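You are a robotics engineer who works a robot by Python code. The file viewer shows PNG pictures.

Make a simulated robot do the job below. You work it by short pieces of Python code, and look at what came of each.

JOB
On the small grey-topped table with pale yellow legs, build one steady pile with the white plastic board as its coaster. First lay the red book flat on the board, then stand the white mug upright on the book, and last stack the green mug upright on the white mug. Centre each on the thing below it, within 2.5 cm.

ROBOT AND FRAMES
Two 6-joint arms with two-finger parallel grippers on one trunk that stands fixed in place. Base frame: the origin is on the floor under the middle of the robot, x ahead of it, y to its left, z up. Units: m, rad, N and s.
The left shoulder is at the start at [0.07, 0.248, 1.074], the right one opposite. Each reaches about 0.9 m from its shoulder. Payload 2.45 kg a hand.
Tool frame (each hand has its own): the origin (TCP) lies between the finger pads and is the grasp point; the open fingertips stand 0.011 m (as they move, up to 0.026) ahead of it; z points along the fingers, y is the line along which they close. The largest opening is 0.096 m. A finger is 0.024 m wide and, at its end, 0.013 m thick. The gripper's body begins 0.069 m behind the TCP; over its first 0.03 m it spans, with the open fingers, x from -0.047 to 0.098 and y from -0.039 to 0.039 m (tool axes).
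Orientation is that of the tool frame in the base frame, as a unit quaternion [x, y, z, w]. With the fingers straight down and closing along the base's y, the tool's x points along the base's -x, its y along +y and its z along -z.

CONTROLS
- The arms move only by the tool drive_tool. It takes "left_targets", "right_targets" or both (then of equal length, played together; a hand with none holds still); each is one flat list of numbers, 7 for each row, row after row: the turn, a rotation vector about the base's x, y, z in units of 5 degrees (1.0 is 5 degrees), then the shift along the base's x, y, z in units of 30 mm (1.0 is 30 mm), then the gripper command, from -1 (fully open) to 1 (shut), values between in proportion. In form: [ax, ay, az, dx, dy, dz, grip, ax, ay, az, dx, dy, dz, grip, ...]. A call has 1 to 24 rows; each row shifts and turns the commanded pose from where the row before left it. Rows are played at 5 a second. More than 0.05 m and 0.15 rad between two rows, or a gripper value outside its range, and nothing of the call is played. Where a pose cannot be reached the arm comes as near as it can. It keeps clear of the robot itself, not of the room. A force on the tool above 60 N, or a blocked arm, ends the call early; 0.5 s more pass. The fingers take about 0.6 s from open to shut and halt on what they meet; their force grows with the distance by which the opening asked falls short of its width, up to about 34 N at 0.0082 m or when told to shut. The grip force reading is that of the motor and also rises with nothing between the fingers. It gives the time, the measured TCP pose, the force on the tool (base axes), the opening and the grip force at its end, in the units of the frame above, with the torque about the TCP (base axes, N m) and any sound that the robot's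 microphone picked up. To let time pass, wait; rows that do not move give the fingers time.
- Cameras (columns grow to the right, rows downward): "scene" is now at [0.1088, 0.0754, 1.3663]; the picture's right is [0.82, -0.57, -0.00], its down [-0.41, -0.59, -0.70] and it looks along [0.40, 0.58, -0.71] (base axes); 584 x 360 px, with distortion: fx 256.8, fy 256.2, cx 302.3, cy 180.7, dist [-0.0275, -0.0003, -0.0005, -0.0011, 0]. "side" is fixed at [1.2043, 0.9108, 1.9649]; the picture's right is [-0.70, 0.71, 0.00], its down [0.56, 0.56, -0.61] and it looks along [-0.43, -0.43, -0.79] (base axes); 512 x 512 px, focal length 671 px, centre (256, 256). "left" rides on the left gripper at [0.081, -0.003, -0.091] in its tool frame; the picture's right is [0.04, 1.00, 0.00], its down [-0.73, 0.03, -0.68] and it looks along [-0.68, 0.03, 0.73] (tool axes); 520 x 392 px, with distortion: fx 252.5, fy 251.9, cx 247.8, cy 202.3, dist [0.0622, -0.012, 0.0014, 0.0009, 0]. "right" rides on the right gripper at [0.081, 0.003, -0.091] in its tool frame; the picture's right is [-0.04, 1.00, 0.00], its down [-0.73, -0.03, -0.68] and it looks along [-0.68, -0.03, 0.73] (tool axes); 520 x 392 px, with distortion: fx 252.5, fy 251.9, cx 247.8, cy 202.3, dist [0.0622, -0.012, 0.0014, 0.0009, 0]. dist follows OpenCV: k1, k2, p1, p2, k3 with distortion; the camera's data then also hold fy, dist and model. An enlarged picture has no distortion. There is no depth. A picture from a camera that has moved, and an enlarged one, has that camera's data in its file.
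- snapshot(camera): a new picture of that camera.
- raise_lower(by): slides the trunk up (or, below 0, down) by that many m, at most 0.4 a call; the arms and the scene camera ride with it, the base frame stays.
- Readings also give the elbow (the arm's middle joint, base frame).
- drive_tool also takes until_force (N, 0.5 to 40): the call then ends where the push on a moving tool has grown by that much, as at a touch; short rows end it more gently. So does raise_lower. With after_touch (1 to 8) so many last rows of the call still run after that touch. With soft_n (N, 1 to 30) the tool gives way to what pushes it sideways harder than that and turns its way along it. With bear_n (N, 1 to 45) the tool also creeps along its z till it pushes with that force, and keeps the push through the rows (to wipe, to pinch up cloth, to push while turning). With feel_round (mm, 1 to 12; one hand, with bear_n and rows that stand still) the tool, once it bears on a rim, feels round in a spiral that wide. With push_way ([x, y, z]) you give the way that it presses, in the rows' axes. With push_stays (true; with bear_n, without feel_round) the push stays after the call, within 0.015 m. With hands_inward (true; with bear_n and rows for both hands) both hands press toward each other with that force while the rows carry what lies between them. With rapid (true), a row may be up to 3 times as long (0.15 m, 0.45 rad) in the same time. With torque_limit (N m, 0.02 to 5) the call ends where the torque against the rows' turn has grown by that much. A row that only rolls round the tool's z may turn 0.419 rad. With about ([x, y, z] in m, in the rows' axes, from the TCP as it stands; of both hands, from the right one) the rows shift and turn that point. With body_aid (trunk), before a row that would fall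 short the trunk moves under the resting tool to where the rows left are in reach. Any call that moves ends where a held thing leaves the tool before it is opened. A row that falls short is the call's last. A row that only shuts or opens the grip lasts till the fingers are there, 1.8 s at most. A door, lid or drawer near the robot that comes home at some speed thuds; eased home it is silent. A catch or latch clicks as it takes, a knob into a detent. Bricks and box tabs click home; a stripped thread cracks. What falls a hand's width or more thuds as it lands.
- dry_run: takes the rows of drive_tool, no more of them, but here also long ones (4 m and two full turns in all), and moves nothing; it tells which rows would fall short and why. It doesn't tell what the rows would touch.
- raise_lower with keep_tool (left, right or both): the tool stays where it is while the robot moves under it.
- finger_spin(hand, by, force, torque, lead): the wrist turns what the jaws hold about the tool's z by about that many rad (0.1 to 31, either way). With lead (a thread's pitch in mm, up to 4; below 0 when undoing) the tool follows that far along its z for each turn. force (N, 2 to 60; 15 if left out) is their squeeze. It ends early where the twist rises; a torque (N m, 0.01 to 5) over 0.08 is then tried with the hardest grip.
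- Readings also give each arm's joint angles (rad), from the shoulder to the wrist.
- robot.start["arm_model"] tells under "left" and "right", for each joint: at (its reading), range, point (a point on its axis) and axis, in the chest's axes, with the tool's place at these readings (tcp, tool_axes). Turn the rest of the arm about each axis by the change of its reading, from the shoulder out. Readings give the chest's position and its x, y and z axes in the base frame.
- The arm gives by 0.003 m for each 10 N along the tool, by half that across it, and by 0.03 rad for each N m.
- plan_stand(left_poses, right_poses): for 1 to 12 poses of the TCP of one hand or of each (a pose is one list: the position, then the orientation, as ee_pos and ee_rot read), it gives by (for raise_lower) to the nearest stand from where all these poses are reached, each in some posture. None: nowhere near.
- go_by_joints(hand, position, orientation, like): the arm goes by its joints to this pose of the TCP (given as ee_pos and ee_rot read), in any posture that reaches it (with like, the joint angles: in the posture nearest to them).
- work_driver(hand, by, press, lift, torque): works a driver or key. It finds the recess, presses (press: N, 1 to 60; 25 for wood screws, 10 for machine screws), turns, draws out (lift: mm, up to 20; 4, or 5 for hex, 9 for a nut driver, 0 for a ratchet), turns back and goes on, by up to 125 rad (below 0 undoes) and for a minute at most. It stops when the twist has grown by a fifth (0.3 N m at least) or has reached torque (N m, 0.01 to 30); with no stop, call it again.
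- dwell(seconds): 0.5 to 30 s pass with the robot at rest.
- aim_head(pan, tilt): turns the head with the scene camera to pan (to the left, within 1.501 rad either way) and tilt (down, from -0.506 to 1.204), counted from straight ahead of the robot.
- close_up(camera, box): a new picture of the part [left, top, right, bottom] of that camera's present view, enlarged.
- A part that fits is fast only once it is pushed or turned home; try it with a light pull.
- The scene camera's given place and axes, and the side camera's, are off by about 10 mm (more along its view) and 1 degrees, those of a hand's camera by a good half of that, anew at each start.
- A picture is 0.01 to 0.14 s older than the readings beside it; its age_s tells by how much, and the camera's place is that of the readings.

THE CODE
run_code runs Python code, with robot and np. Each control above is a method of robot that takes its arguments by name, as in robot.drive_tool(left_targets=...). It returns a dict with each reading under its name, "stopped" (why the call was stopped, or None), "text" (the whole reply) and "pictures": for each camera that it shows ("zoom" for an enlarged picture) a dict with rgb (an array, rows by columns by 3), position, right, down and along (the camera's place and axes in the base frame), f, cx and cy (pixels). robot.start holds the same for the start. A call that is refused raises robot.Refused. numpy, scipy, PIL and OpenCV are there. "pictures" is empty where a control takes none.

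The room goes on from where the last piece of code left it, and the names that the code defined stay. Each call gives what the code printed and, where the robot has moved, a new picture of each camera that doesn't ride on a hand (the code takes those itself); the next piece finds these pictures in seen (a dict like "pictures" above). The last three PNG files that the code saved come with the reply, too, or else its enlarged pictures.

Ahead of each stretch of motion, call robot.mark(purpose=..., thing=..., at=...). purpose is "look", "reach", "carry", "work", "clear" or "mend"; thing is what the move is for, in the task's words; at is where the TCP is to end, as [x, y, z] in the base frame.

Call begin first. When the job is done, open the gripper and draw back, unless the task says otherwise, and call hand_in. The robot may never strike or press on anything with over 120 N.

Request:
begin()

```text
The code runs in /workdir/runs/start0.
time: 0.0
left_ee_pos: [0.6793, 0.2476, 1.0444]
left_ee_rot: [0.001, 1.0, -0.001, 0.001]
left_force: [-0.3, 0.9, -0.4]
left_ft_torque: [0.0, 0.02, 0.02]
left_finger_gap: 0.0959
left_finger_force: 0.0
left_joint angles: [2.321, 0.0, 0.0, 1.021, 0.002, -1.295, -0.002]
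left_elbow: [0.3673, 0.246, 1.3062]
right_ee_pos: [0.6791, -0.2474, 1.0105]
right_ee_rot: [0.0, 1.0, 0.0, -0.001]
right_force: [0.0, -0.6, -0.2]
right_ft_torque: [0.01, -0.04, 0.01]
right_finger_gap: 0.0959
right_finger_force: 0.0
right_joint angles: [2.297, 0.0, 0.0, 1.084, 0.0, -1.21, 0.0]
right_elbow: [0.3703, -0.2481, 1.2987]
trunk travel left (down, up): [-0.558, 0.282]
chest position: [0.0046, 0.0001, 1.0734]
chest axes: [[1.0, 0.0, -0.0048], [0.0, 1.0, 0.0], [0.0048, 0.0, 1.0]]
head pan, tilt: [0.965, 0.792]
at 0 s; pictures: scene, side
```

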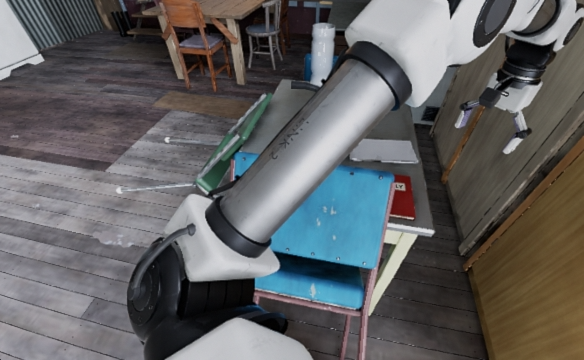

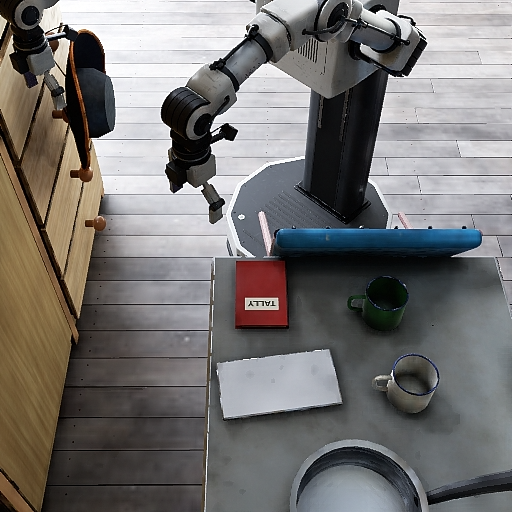

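```python
import json
from PIL import Image
print({k:(v if k not in('pictures','text') else None) for k,v in robot.start.items()})
for k,p in robot.start['pictures'].items():
    print(k,{a:(b if a!='rgb' else b.shape) for a,b in p.items()})
def save(p,name,s=1):
    im=Image.fromarray(np.asarray(p['rgb']).astype(np.uint8))
    if s!=1: im=im.resize((int(im.width*s),int(im.height*s)),Image.LANCZOS)
    im.save(name)
r=robot.close_up(camera='side',box=[190,220,470,500])
z=r['pictures']['zoom']; print({a:(b if a!='rgb' else b.shape) for a,b in z.items()})
save(z,'a.png',1.5)
l=robot.snapshot(camera='left')['pictures']['left']; save(l,'b.png',2)
print({a:(b if a!='rgb' else b.shape) for a,b in l.items()})
rr=robot.snapshot(camera='right')['pictures']['right']; save(rr,'c.png',2)
```

```text
{'stopped': None, 'text': None, 'time': 0.0, 'left_ee_pos': [0.6793, 0.2476, 1.0444], 'left_ee_rot': [0.001, 1.0, -0.001, 0.001], 'left_force': [-0.3, 0.9, -0.4], 'left_ft_torque': [0.0, 0.02, 0.02], 'left_finger_gap': 0.0959, 'left_finger_force': 0.0, 'left_joint angles': [2.321, 0.0, 0.0, 1.021, 0.002, -1.295, -0.002], 'left_elbow': [0.3673, 0.246, 1.3062], 'right_ee_pos': [0.6791, -0.2474, 1.0105], 'right_ee_rot': [0.0, 1.0, 0.0, -0.001], 'right_force': [0.0, -0.6, -0.2], 'right_ft_torque': [0.01, -0.04, 0.01], 'right_finger_gap': 0.0959, 'right_finger_force': 0.0, 'right_joint angles': [2.297, 0.0, 0.0, 1.084, 0.0, -1.21, 0.0], 'right_elbow': [0.3703, -0.2481, 1.2987], 'trunk travel left (down, up)': [-0.558, 0.282], 'chest position': [0.0046, 0.0001, 1.0734], 'chest axes': [[1.0, 0.0, -0.0048], [0.0, 1.0, 0.0], [0.0048, 0.0, 1.0]], 'head pan, tilt': [0.965, 0.792], 'pictures': None, 'arm_model': {'left': {'at': [2.32199, 0.00035, 0.0, 1.02137, 0.0014, -1.29469, -0.00192], 'range':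 [[-1.15192, 2.96706], [-0.40143, 2.56563], [0.0, 0.0], [0.03491, 2.51327], [-2.86234, 2.86234], [-2.00713, 2.00713], [-3.00197, 3.00197]], 'point': [[0.0648, 0.1759, 0.0006], [0.0648, 0.2482, 0.0006], [0.1469, 0.2482, 0.0779], [0.3595, 0.2483, 0.2358], [0.4637, 0.2484, 0.2396], [0.668, 0.2484, 0.1841], [0.6685, 0.2483, 0.1291]], 'axis': [[0.0, -1.0, 0.0], [-0.686, 0.0, 0.7276], [0.0, 0.0, 0.0], [-0.0003, 1.0, -0.0002], [-0.965, -0.0002, 0.2623], [0.0006, -1.0, 0.0016], [-0.0107, 0.0016, 0.9999]], 'slides': [False, False, False, False, False, False, False], 'tcp': [0.6702, 0.2481, -0.0225], 'tool_axes': [[-0.9999, 0.0012, -0.0107], [0.0012, 1.0, -0.0016], [0.0107, -0.0016, -0.9999]]}, 'right': {'at': [2.29703, 0.0, 0.0, 1.08402, -0.00017, -1.20934, 0.0], 'range': [[-1.15192, 2.96706], [-0.40143, 2.56563], [0.0, 0.0], [0.03491, 2.51327], [-2.86234, 2.86234], [-2.00713, 2.00713], [-3.00197, 3.00197]], 'point': [[0.0648, -0.176, 0.0006], [0.0648, -0.2483, 0.0006], [0.1488, -0.2483, 0.0758], [0.3653, -0.2483, 0.2284], [0.4695, -0.2483, 0.223], [0.668, -0.2483, 0.1499], [0.6685, -0.2483, 0.0949]], 'axis': [[0.0, -1.0, 0.0], [0.6677, 0.0, -0.7445], [0.0, 0.0, 0.0], [0.0, 1.0, 0.0001], [0.9384, 0.0, -0.3456], [0.0, -1.0, 0.0], [0.0086, 0.0, -1.0]], 'slides': [False, False, False, False, False, False, False], 'tcp': [0.6698, -0.2483, -0.0567], 'tool_axes': [[-1.0, 0.0001, -0.0086], [0.0001, 1.0, 0.0], [0.0086, 0.0, -1.0]]}}}
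scene {'position': array([0.1088, 0.0754, 1.3663]), 'right': array([ 0.8225, -0.5688, -0.0039]), 'down': array([-0.4085, -0.5858, -0.7   ]), 'along': array([ 0.3958,  0.5773, -0.7142]), 'f': 256.8, 'cx': 302.3, 'cy': 180.7, 'fy': 256.2, 'dist': array([-0.0275, -0.0003, -0.0005, -0.0011,  0.    ]), 'model': 'radial', 'age_s': 0.122, 'rgb': (360, 584, 3)}
right {'position': array([ 0.5988, -0.2448,  1.1   ]), 'right': array([ 3.980e-02,  9.992e-01, -7.000e-04]), 'down': array([ 0.7355, -0.0288,  0.6769]), 'along': array([ 0.6764, -0.0275, -0.7361]), 'f': 252.5, 'cx': 247.8, 'cy': 202.3, 'fy': 251.9, 'dist': array([ 0.0622, -0.012 ,  0.0014,  0.0009,  0.    ]), 'model': 'radial', 'age_s': 0.115, 'rgb': (392, 520, 3)}
left {'position': array([0.5986, 0.2461, 1.1325]), 'right': array([-0.039 ,  0.9992, -0.0018]), 'down': array([0.7325, 0.0298, 0.6801]), 'along': array([ 0.6796,  0.0252, -0.7331]), 'f': 252.5, 'cx': 247.8, 'cy': 202.3, 'fy': 251.9, 'dist': array([ 0.0622, -0.012 ,  0.0014,  0.0009,  0.    ]), 'model': 'radial', 'age_s': 0.124, 'rgb': (392, 520, 3)}
side {'position': array([1.2043, 0.9108, 1.9649]), 'right': array([-0.7023,  0.7119,  0.    ]), 'down': array([ 0.5642,  0.5565, -0.6099]), 'along': array([-0.4342, -0.4283, -0.7925]), 'f': 670.8, 'cx': 256.0, 'cy': 256.0, 'age_s': 0.115, 'rgb': (512, 512, 3)}
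{'position': array([1.2043, 0.9108, 1.9649]), 'right': array([-0.7023,  0.7119,  0.    ]), 'down': array([ 0.5642,  0.5565, -0.6099]), 'along': array([-0.4342, -0.4283, -0.7925]), 'f': 1226.6, 'cx': 120.7, 'cy': 65.8, 'age_s': 0.115, 'rgb': (512, 512, 3)}
{'position': array([0.5986, 0.2461, 1.1325]), 'right': array([-0.039 ,  0.9992, -0.0018]), 'down': array([0.7325, 0.0298, 0.6801]), 'along': array([ 0.6796,  0.0252, -0.7331]), 'f': 252.5, 'cx': 247.8, 'cy': 202.3, 'fy': 251.9, 'dist': array([ 0.0622, -0.012 ,  0.0014,  0.0009,  0.    ]), 'model': 'radial', 'age_s': 0.124, 'rgb': (392, 520, 3)}
at 0 s; pictures: a.png, b.png, c.png
```

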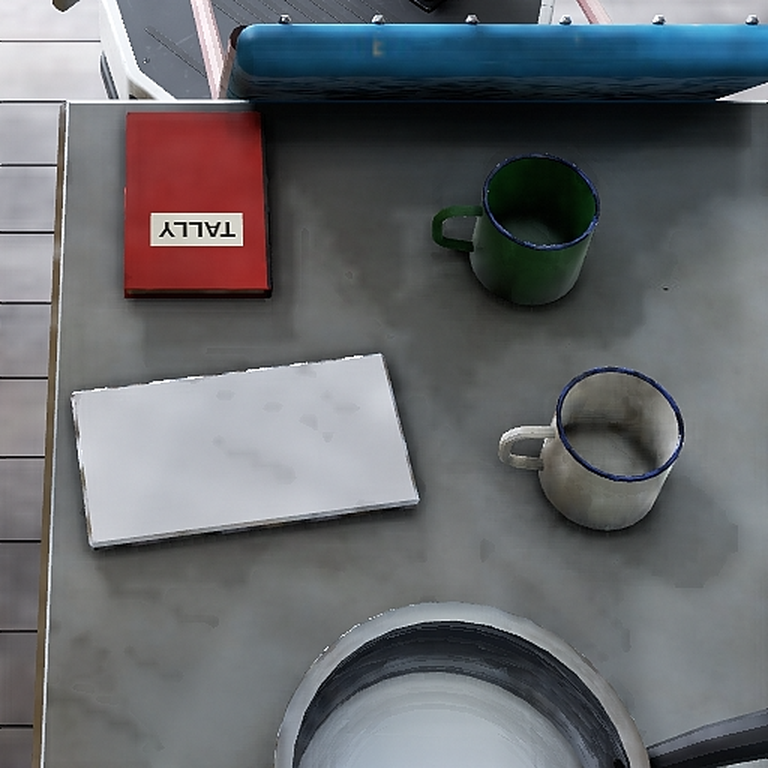

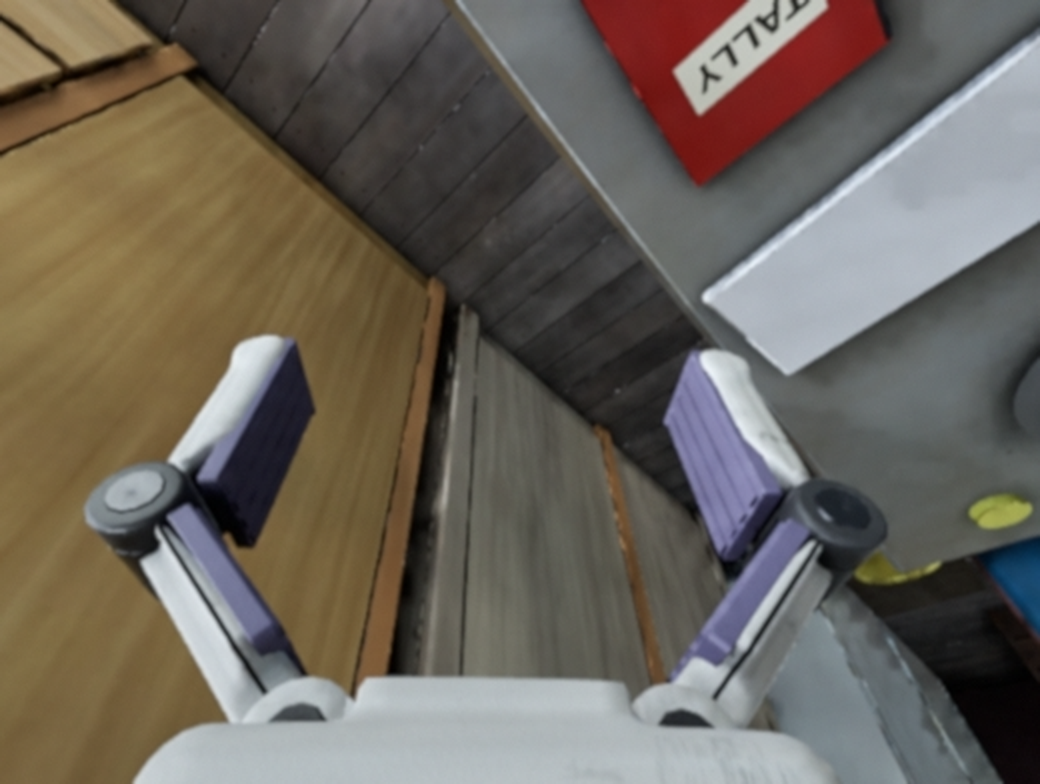

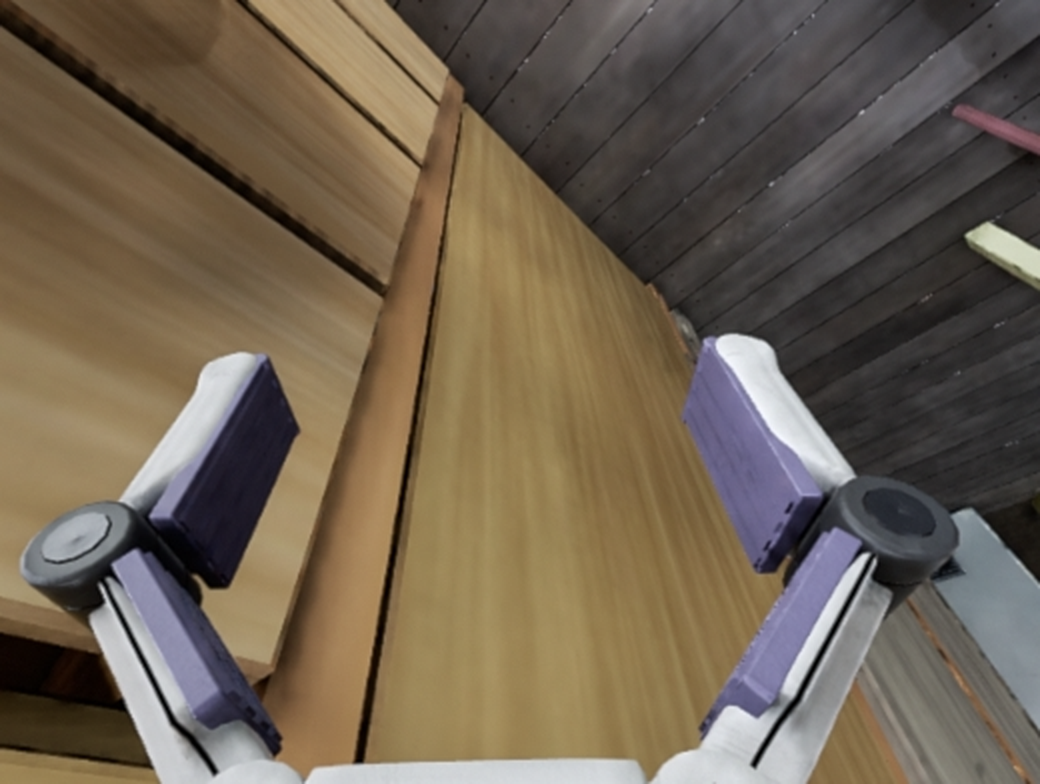

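```python
import cv2
from scipy.spatial.transform import Rotation as Rot
def ray(p,u,v):
    fy=p.get('fy',p['f'])
    if 'dist' in p and p['dist'] is not None:
        K=np.array([[p['f'],0,p['cx']],[0,fy,p['cy']],[0,0,1.]])
        x,y=cv2.undistortPoints(np.array([[[u,v]]],float),K,np.array(p['dist'],float))[0,0]
    else: x,y=(u-p['cx'])/p['f'],(v-p['cy'])/fy
    d=x*np.array(p['right'])+y*np.array(p['down'])+np.array(p['along'])
    return np.array(p['position'],float),d/np.linalg.norm(d)
def onz(p,u,v,z):
    o,d=ray(p,u,v); return o+d*(z-o[2])/d[2]
def proj(p,P):
    P=np.atleast_2d(P)-np.array(p['position'])
    X=np.stack([P@np.array(p['right']),P@np.array(p['down']),P@np.array(p['along'])],1)
    K=np.array([[p['f'],0,p['cx']],[0,p.get('fy',p['f']),p['cy']],[0,0,1.]])
    d=np.array(p['dist'],float) if p.get('dist') is not None else np.zeros(5)
    return cv2.projectPoints(X,np.zeros(3),np.zeros(3),K,d)[0][:,0]
def tri(*rays):
    A=np.zeros((3,3));b=np.zeros(3)
    for o,d in rays:
        M=np.eye(3)-np.outer(d,d);A+=M;b+=M@o
    P=np.linalg.solve(A,b)
    return P,[float(np.linalg.norm(np.cross(P-o,d))) for o,d in rays]
np.set_printoptions(precision=4,suppress=True)
def zoom(cam,box,name=None,s=1):
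    z=robot.close_up(camera=cam,box=box)['pictures']['zoom']
    if name: save(z,name,s)
    return z
zs1=zoom('side',[205,245,355,425+0],'a.png',2)
zl1=zoom('left',[270,0,520,200],'b.png',2)
zc1=zoom('scene',[330,120,450,240],'c.png',2)
for z in (zs1,zl1,zc1): print(z['rgb'].shape,z['f'],z['cx'],z['cy'])
```

```text
(512, 512, 3) 1908.0 187.7 31.3
(392, 520, 3) 508.4 -9.6 396.1
(359, 584, 3) 758.2 30.1 181.5
at 0 s; pictures: a.png, b.png, c.png
```

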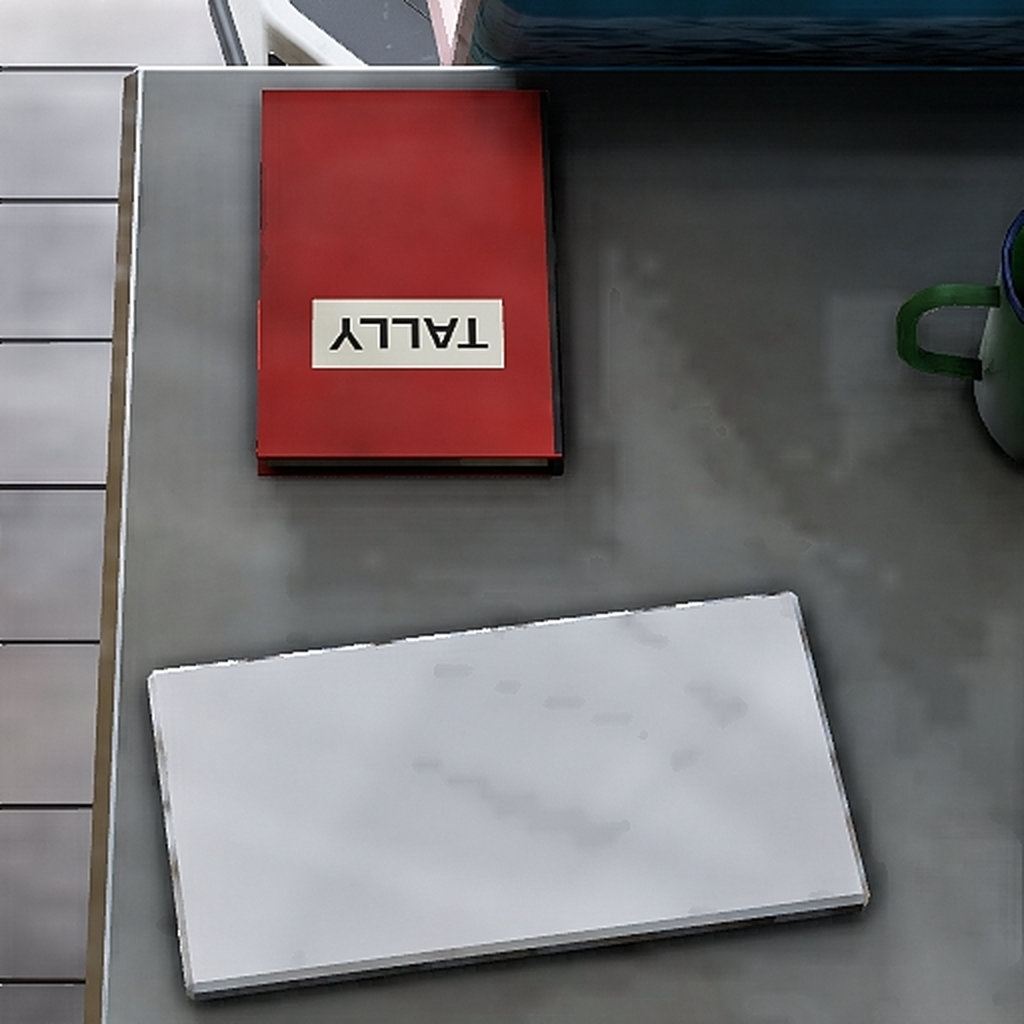

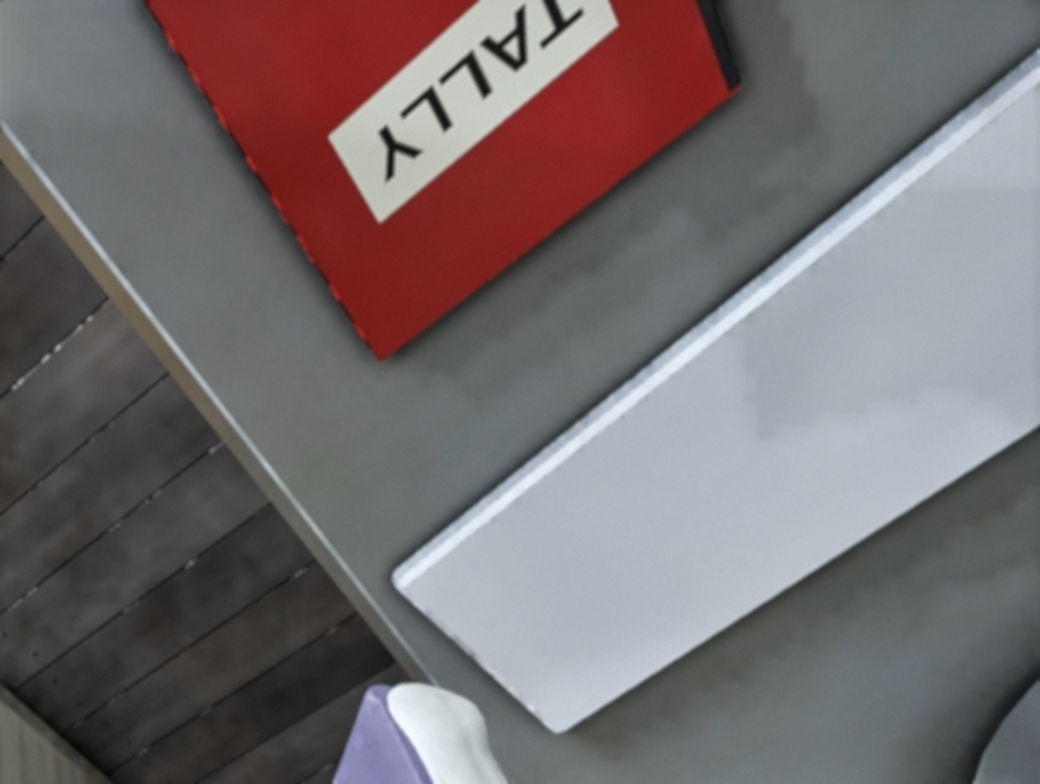

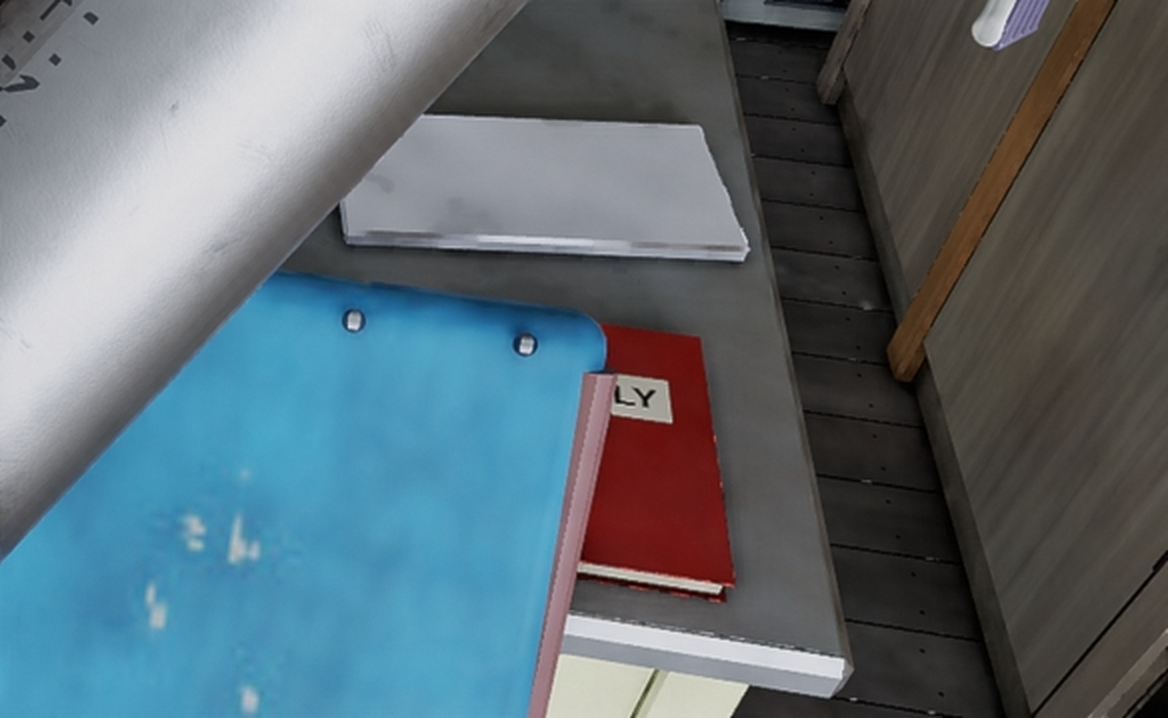

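```python
def R2(p,u,v,s=2): return ray(p,(u+.5)/s-.5,(v+.5)/s-.5)
pts={
'book_far_out':[(zs1,258,456),(zl1,381,360),(zc1,700,337)],
'book_far_spine':[(zs1,561,455),(zl1,740,89)],
'book_near_out':[(zs1,262,91),(zc1,735,584)],
'label_far_out':[(zs1,312,368),(zl1,380,223),(zc1,668,380)],
'label_near_out':[(zs1,313,299),(zl1,328,137),(zc1,672,423)],
'label_far_in':[(zs1,504,368),(zl1,619,26)],
'board_near_out':[(zs1,150,678),(zl1,397,583),(zc1,747,246)],
'board_far_out':[(zs1,190,988),(zl1,558,734),(zc1,701,126)],
'board_near_in':[(zs1,793,596),(zc1,343,231)],
'table_corner':[(zs1,137,69),(zc1,843,660)],
}
for k,v in pts.items():
    rs=[R2(*a) for a in v]
    print(k,*tri(*rs))
    if len(rs)==3:
        print('   sl',tri(rs[0],rs[1]),'\n   sc',tri(rs[0],rs[2]),'\n   lc',tri(rs[1],rs[2]))
```

```text
book_far_out [0.7182 0.3704 0.7929] [0.0016957431812359856, 0.010173924716898883, 0.011410088131388779]
   sl (array([0.7173, 0.3766, 0.7966]), [0.003904604062273845, 0.0039046040622740374]) 
   sc (array([0.7198, 0.3652, 0.789 ]), [0.005894557053046885, 0.005894557053047021]) 
   lc (array([0.7127, 0.366 , 0.8017]), [0.0104859198129716, 0.01048591981297168])
book_far_spine [0.6411 0.4526 0.7975] [0.0032089301689641075, 0.0032089301689641287]
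book_near_out [0.6021 0.2483 0.7879] [0.004837286540825968, 0.00483728654082579]
label_far_out [0.6784 0.3581 0.7934] [0.001435339997958496, 0.009704129690037254, 0.010709543100743693]
   sl (array([0.6777, 0.3639, 0.7976]), [0.0037301263479603782, 0.003730126347960436]) 
   sc (array([0.6797, 0.353 , 0.7896]), [0.005408434197370669, 0.005408434197370493]) 
   lc (array([0.6751, 0.3551, 0.7995]), [0.010016517225611999, 0.010016517225611884])
label_near_out [0.6569 0.3369 0.7928] [0.0010723486059037838, 0.009549326195211753, 0.010439398452231997]
   sl (array([0.6566, 0.3428, 0.7981]), [0.0034507030243566606, 0.0034507030243566186]) 
   sc (array([0.6576, 0.3317, 0.7892]), [0.005161282058724812, 0.005161282058724962]) 
   lc (array([0.6556, 0.3355, 0.7957]), [0.009944471819317392, 0.009944471819317327])
label_far_in [0.6288 0.4129 0.798 ] [0.003241430020773969, 0.003241430020774156]
board_near_out [0.8047 0.4055 0.7875] [0.001942949058070213, 0.009938381876682013, 0.011141626110965013]
   sl (array([0.8032, 0.4113, 0.789 ]), [0.004215715389874034, 0.004215715389873757]) 
   sc (array([0.8073, 0.4009, 0.7846]), [0.005980224719528154, 0.005980224719528123]) 
   lc (array([0.788 , 0.3947, 0.8073]), [0.009473102843888739, 0.009473102843888678])
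board_far_out [0.8748 0.4971 0.7889] [0.003176548887853005, 0.0107380168827945, 0.01315141508126454]
   sl (array([0.873 , 0.504 , 0.7912]), [0.0038615517728362537, 0.0038615517728362073]) 
   sc (array([0.8777, 0.4924, 0.7847]), [0.007528715819222854, 0.0075287158192226785]) 
   lc (array([0.8377, 0.4692, 0.8252]), [0.00907377880229813, 0.009073778802298272])
board_near_in [0.6259 0.542  0.786 ] [0.003223751181910715, 0.003223751181910747]
table_corner [0.6208 0.1969 0.7725] [0.0046151917071845395, 0.004615191707184539]
at 0 s; pictures: none, as the robot has not moved
```

```python
zg=zoom('side',[335,255,425,345],'a.png',2)
zw=zoom('side',[362,338,452,428],'b.png',2)
zh=zoom('side',[140,100,270,230],'c.png',2)
```

```text
at 0 s; pictures: a.png, b.png, c.png
```

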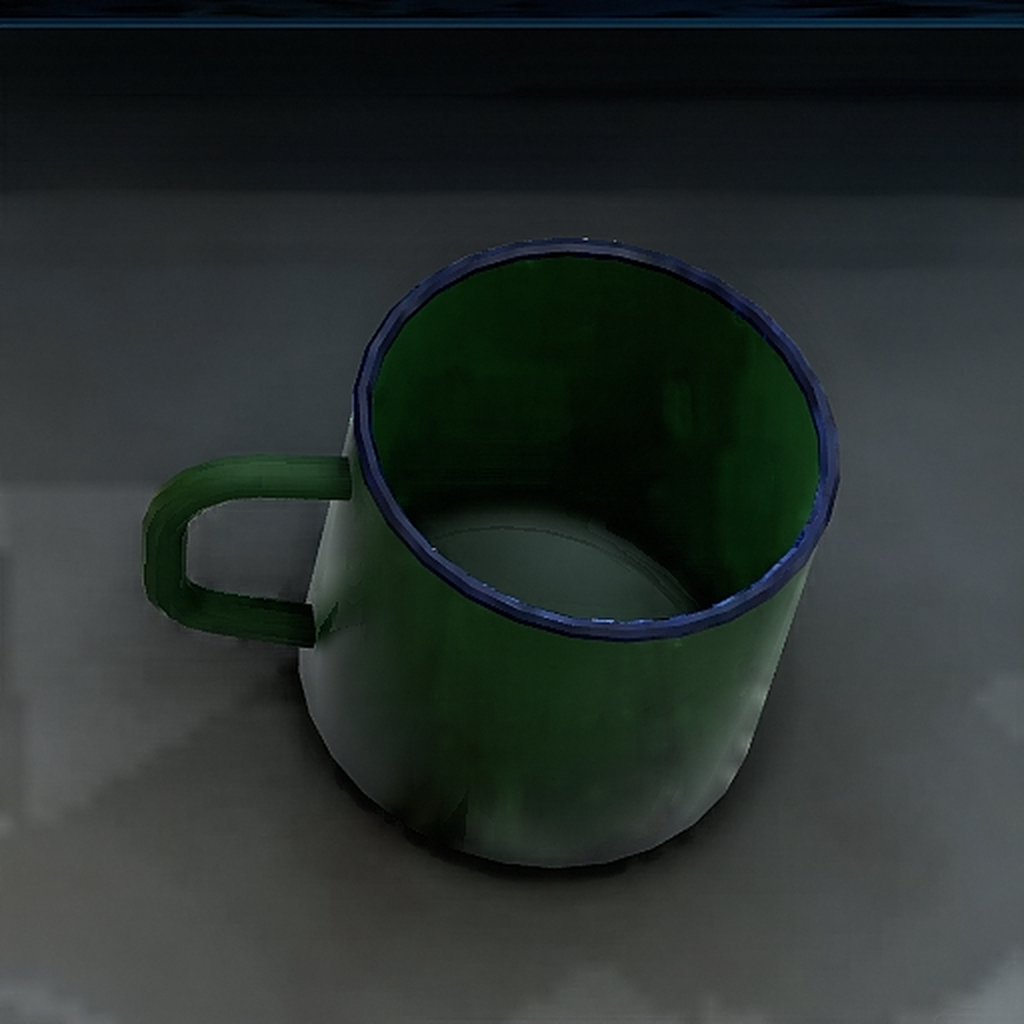

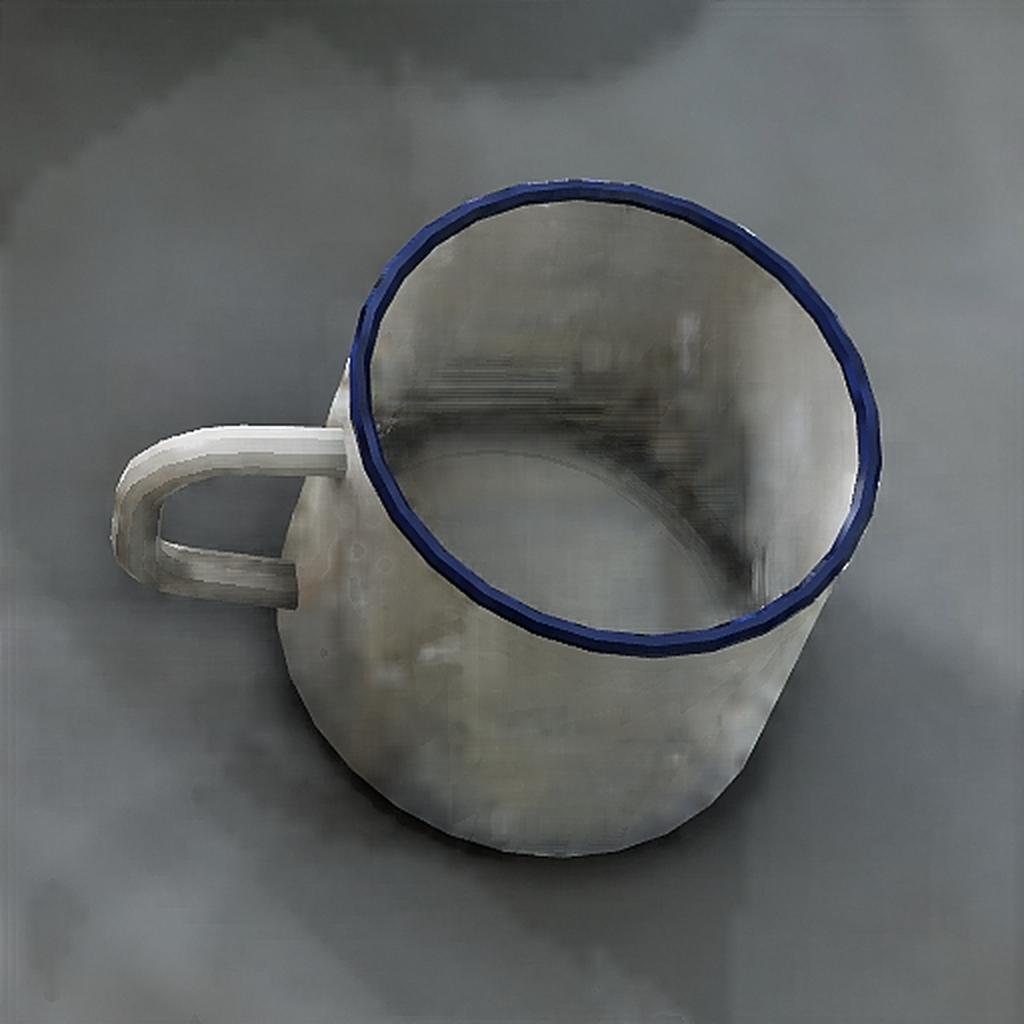

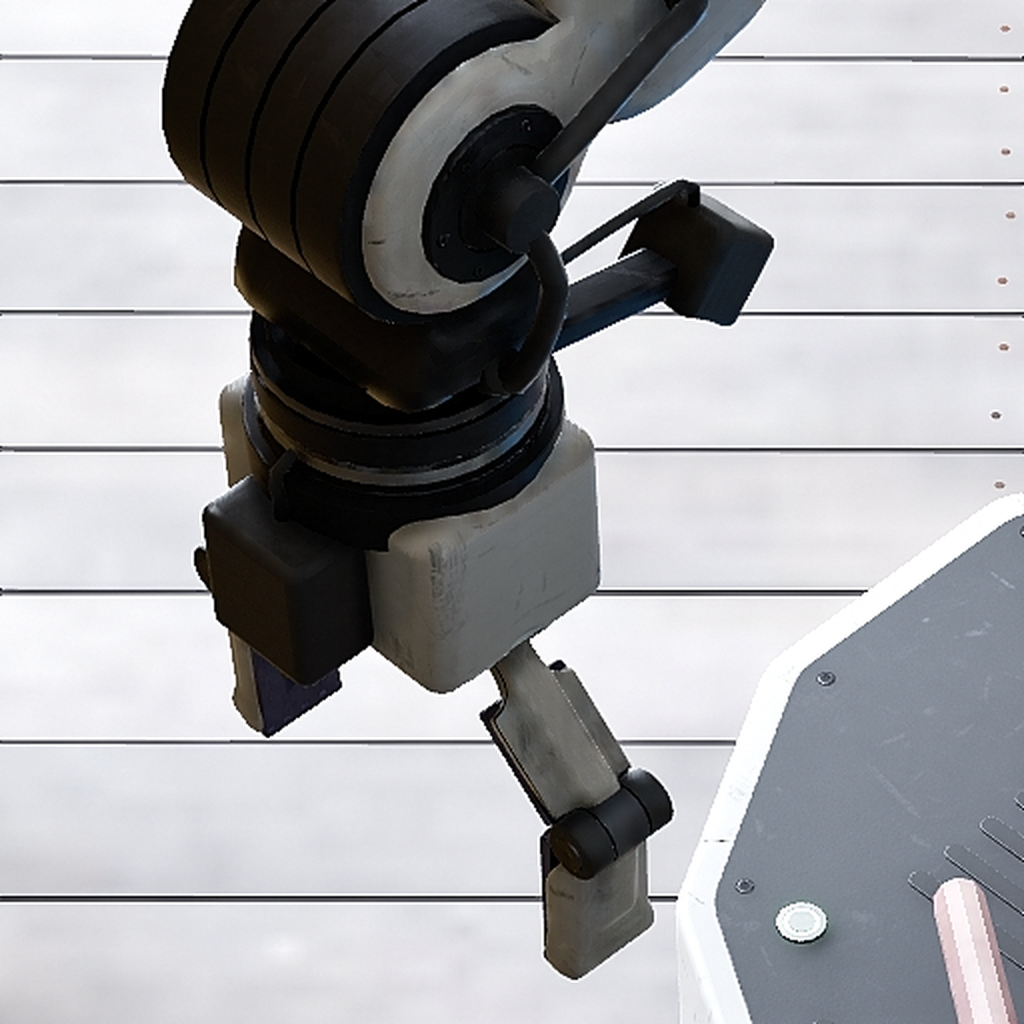

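```python
zch=zoom('side',[220,170,350,300],'a.png',2)
zr=zoom('side',[0,0,180,180],'b.png',2)
zh2=zoom('scene',[440,20,584,165],'c.png',2)
```

```text
at 0 s; pictures: a.png, b.png, c.png
```

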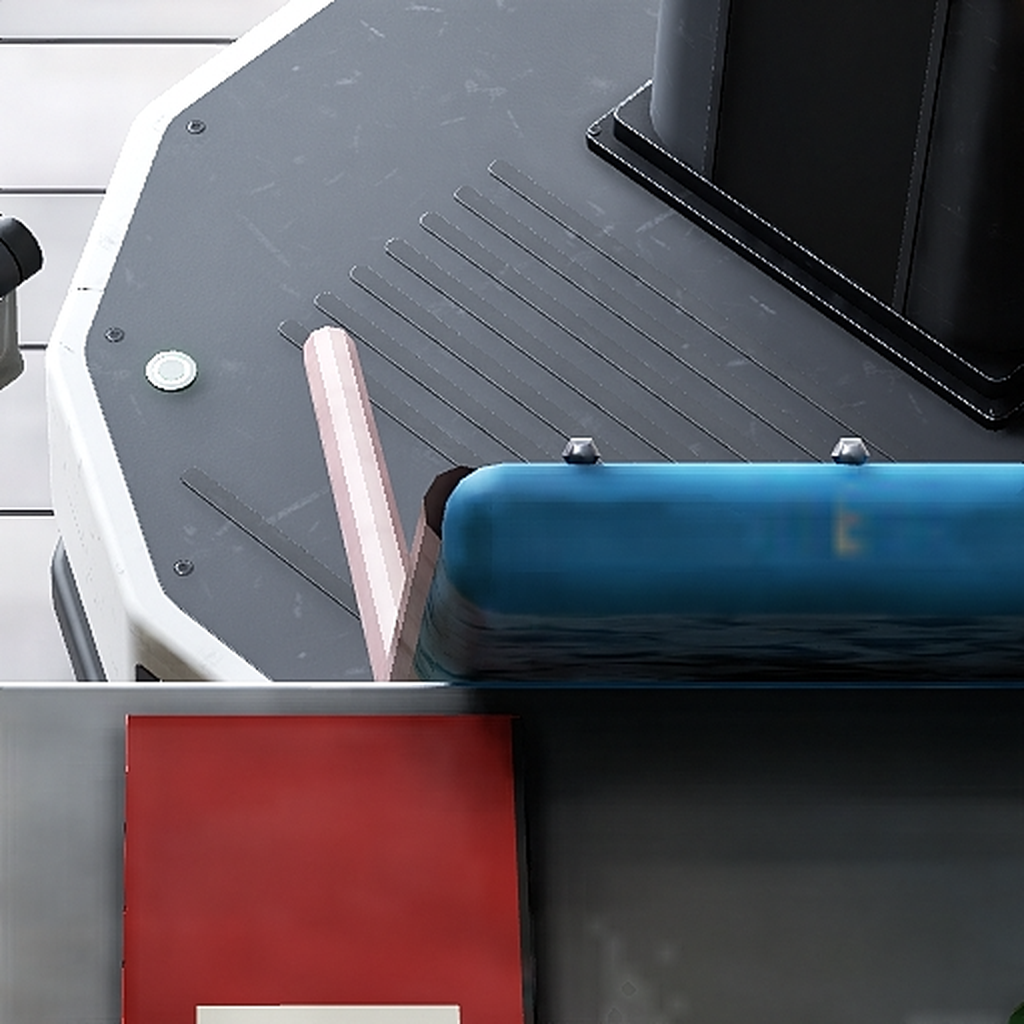

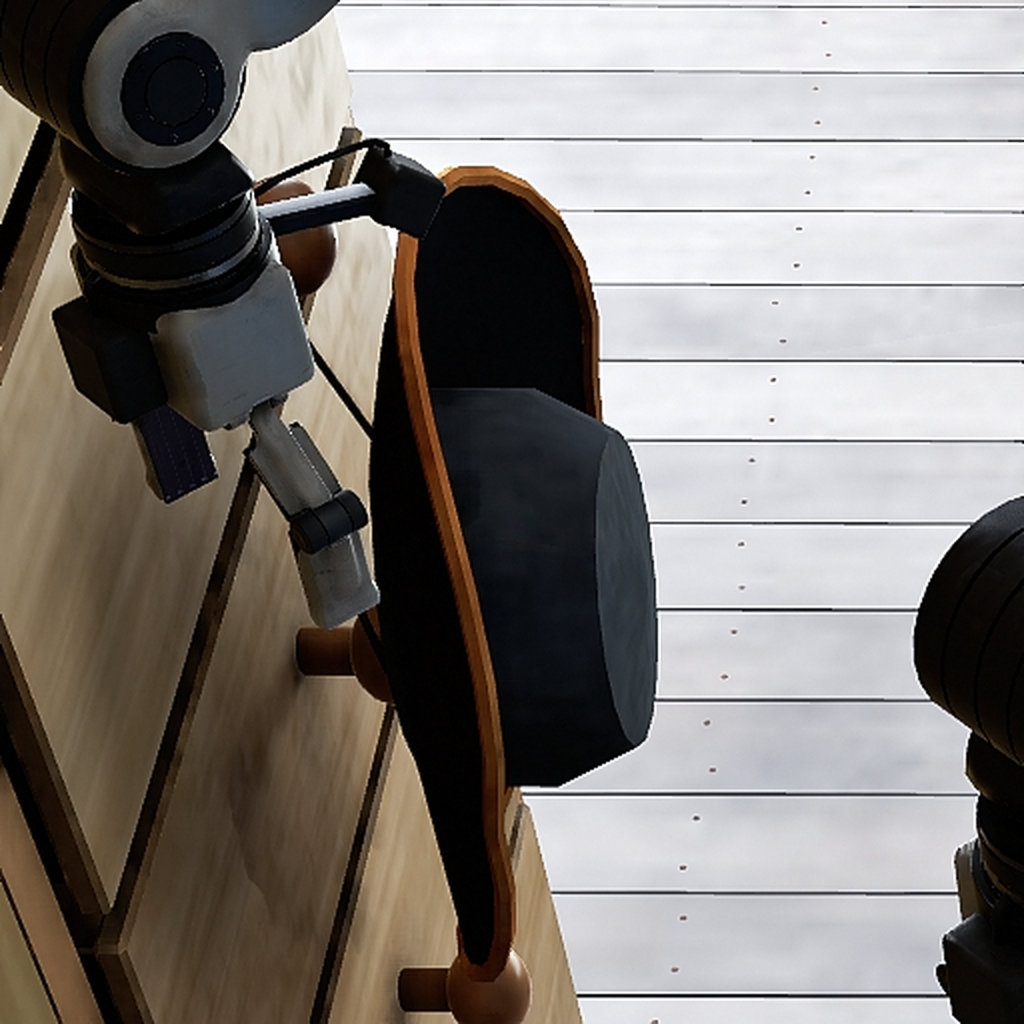

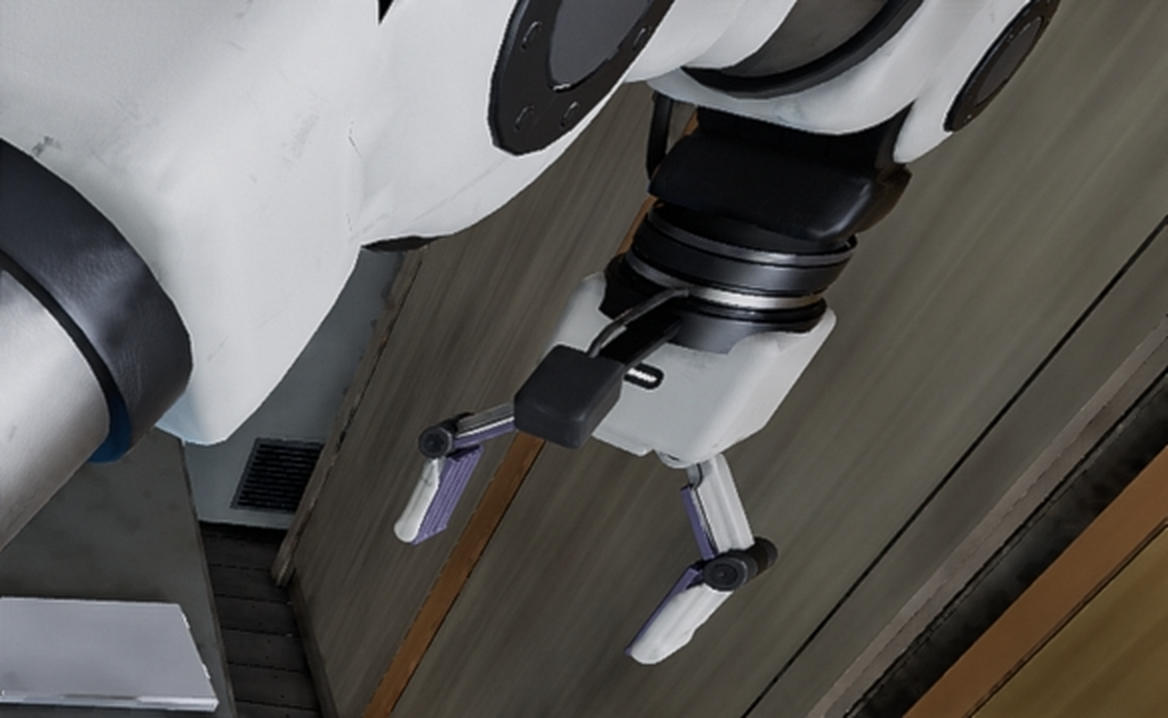

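```python
zlf1=zoom('left',[30,155,190,285],'a.png',2)
zlf2=zoom('left',[305,160,465,290],'b.png',2)
zc2=zoom('scene',[190,130,450,330],'c.png',2)
S0=robot.start
def pose(r,h='left'): return np.array(r[h+'_ee_pos']),Rot.from_quat(r[h+'_ee_rot'])
p,Rr=pose(S0)
for sx in(-1,1):
  for sy in(-1,1):
    P=p+Rr.apply([sx*.012,sy*.048,.011])
    print(sx,sy,[ (proj(z,P)[0]*2+.5).round(0) for z in (zlf1,zlf2,zh,zh2)])
```

```text
-1 -1 [array([762., 277.]), array([-854.,  247.]), array([305., 740.]), array([584., 620.])]
-1 1 [array([1844.,  309.]), array([229., 279.]), array([579., 955.]), array([389., 523.])]
1 -1 [array([697.,  47.]), array([-920.,   17.]), array([380., 688.]), array([556., 640.])]
1 1 [array([1926.,   89.]), array([311.,  59.]), array([654., 900.]), array([360., 539.])]
at 0 s; pictures: a.png, b.png, c.png
```

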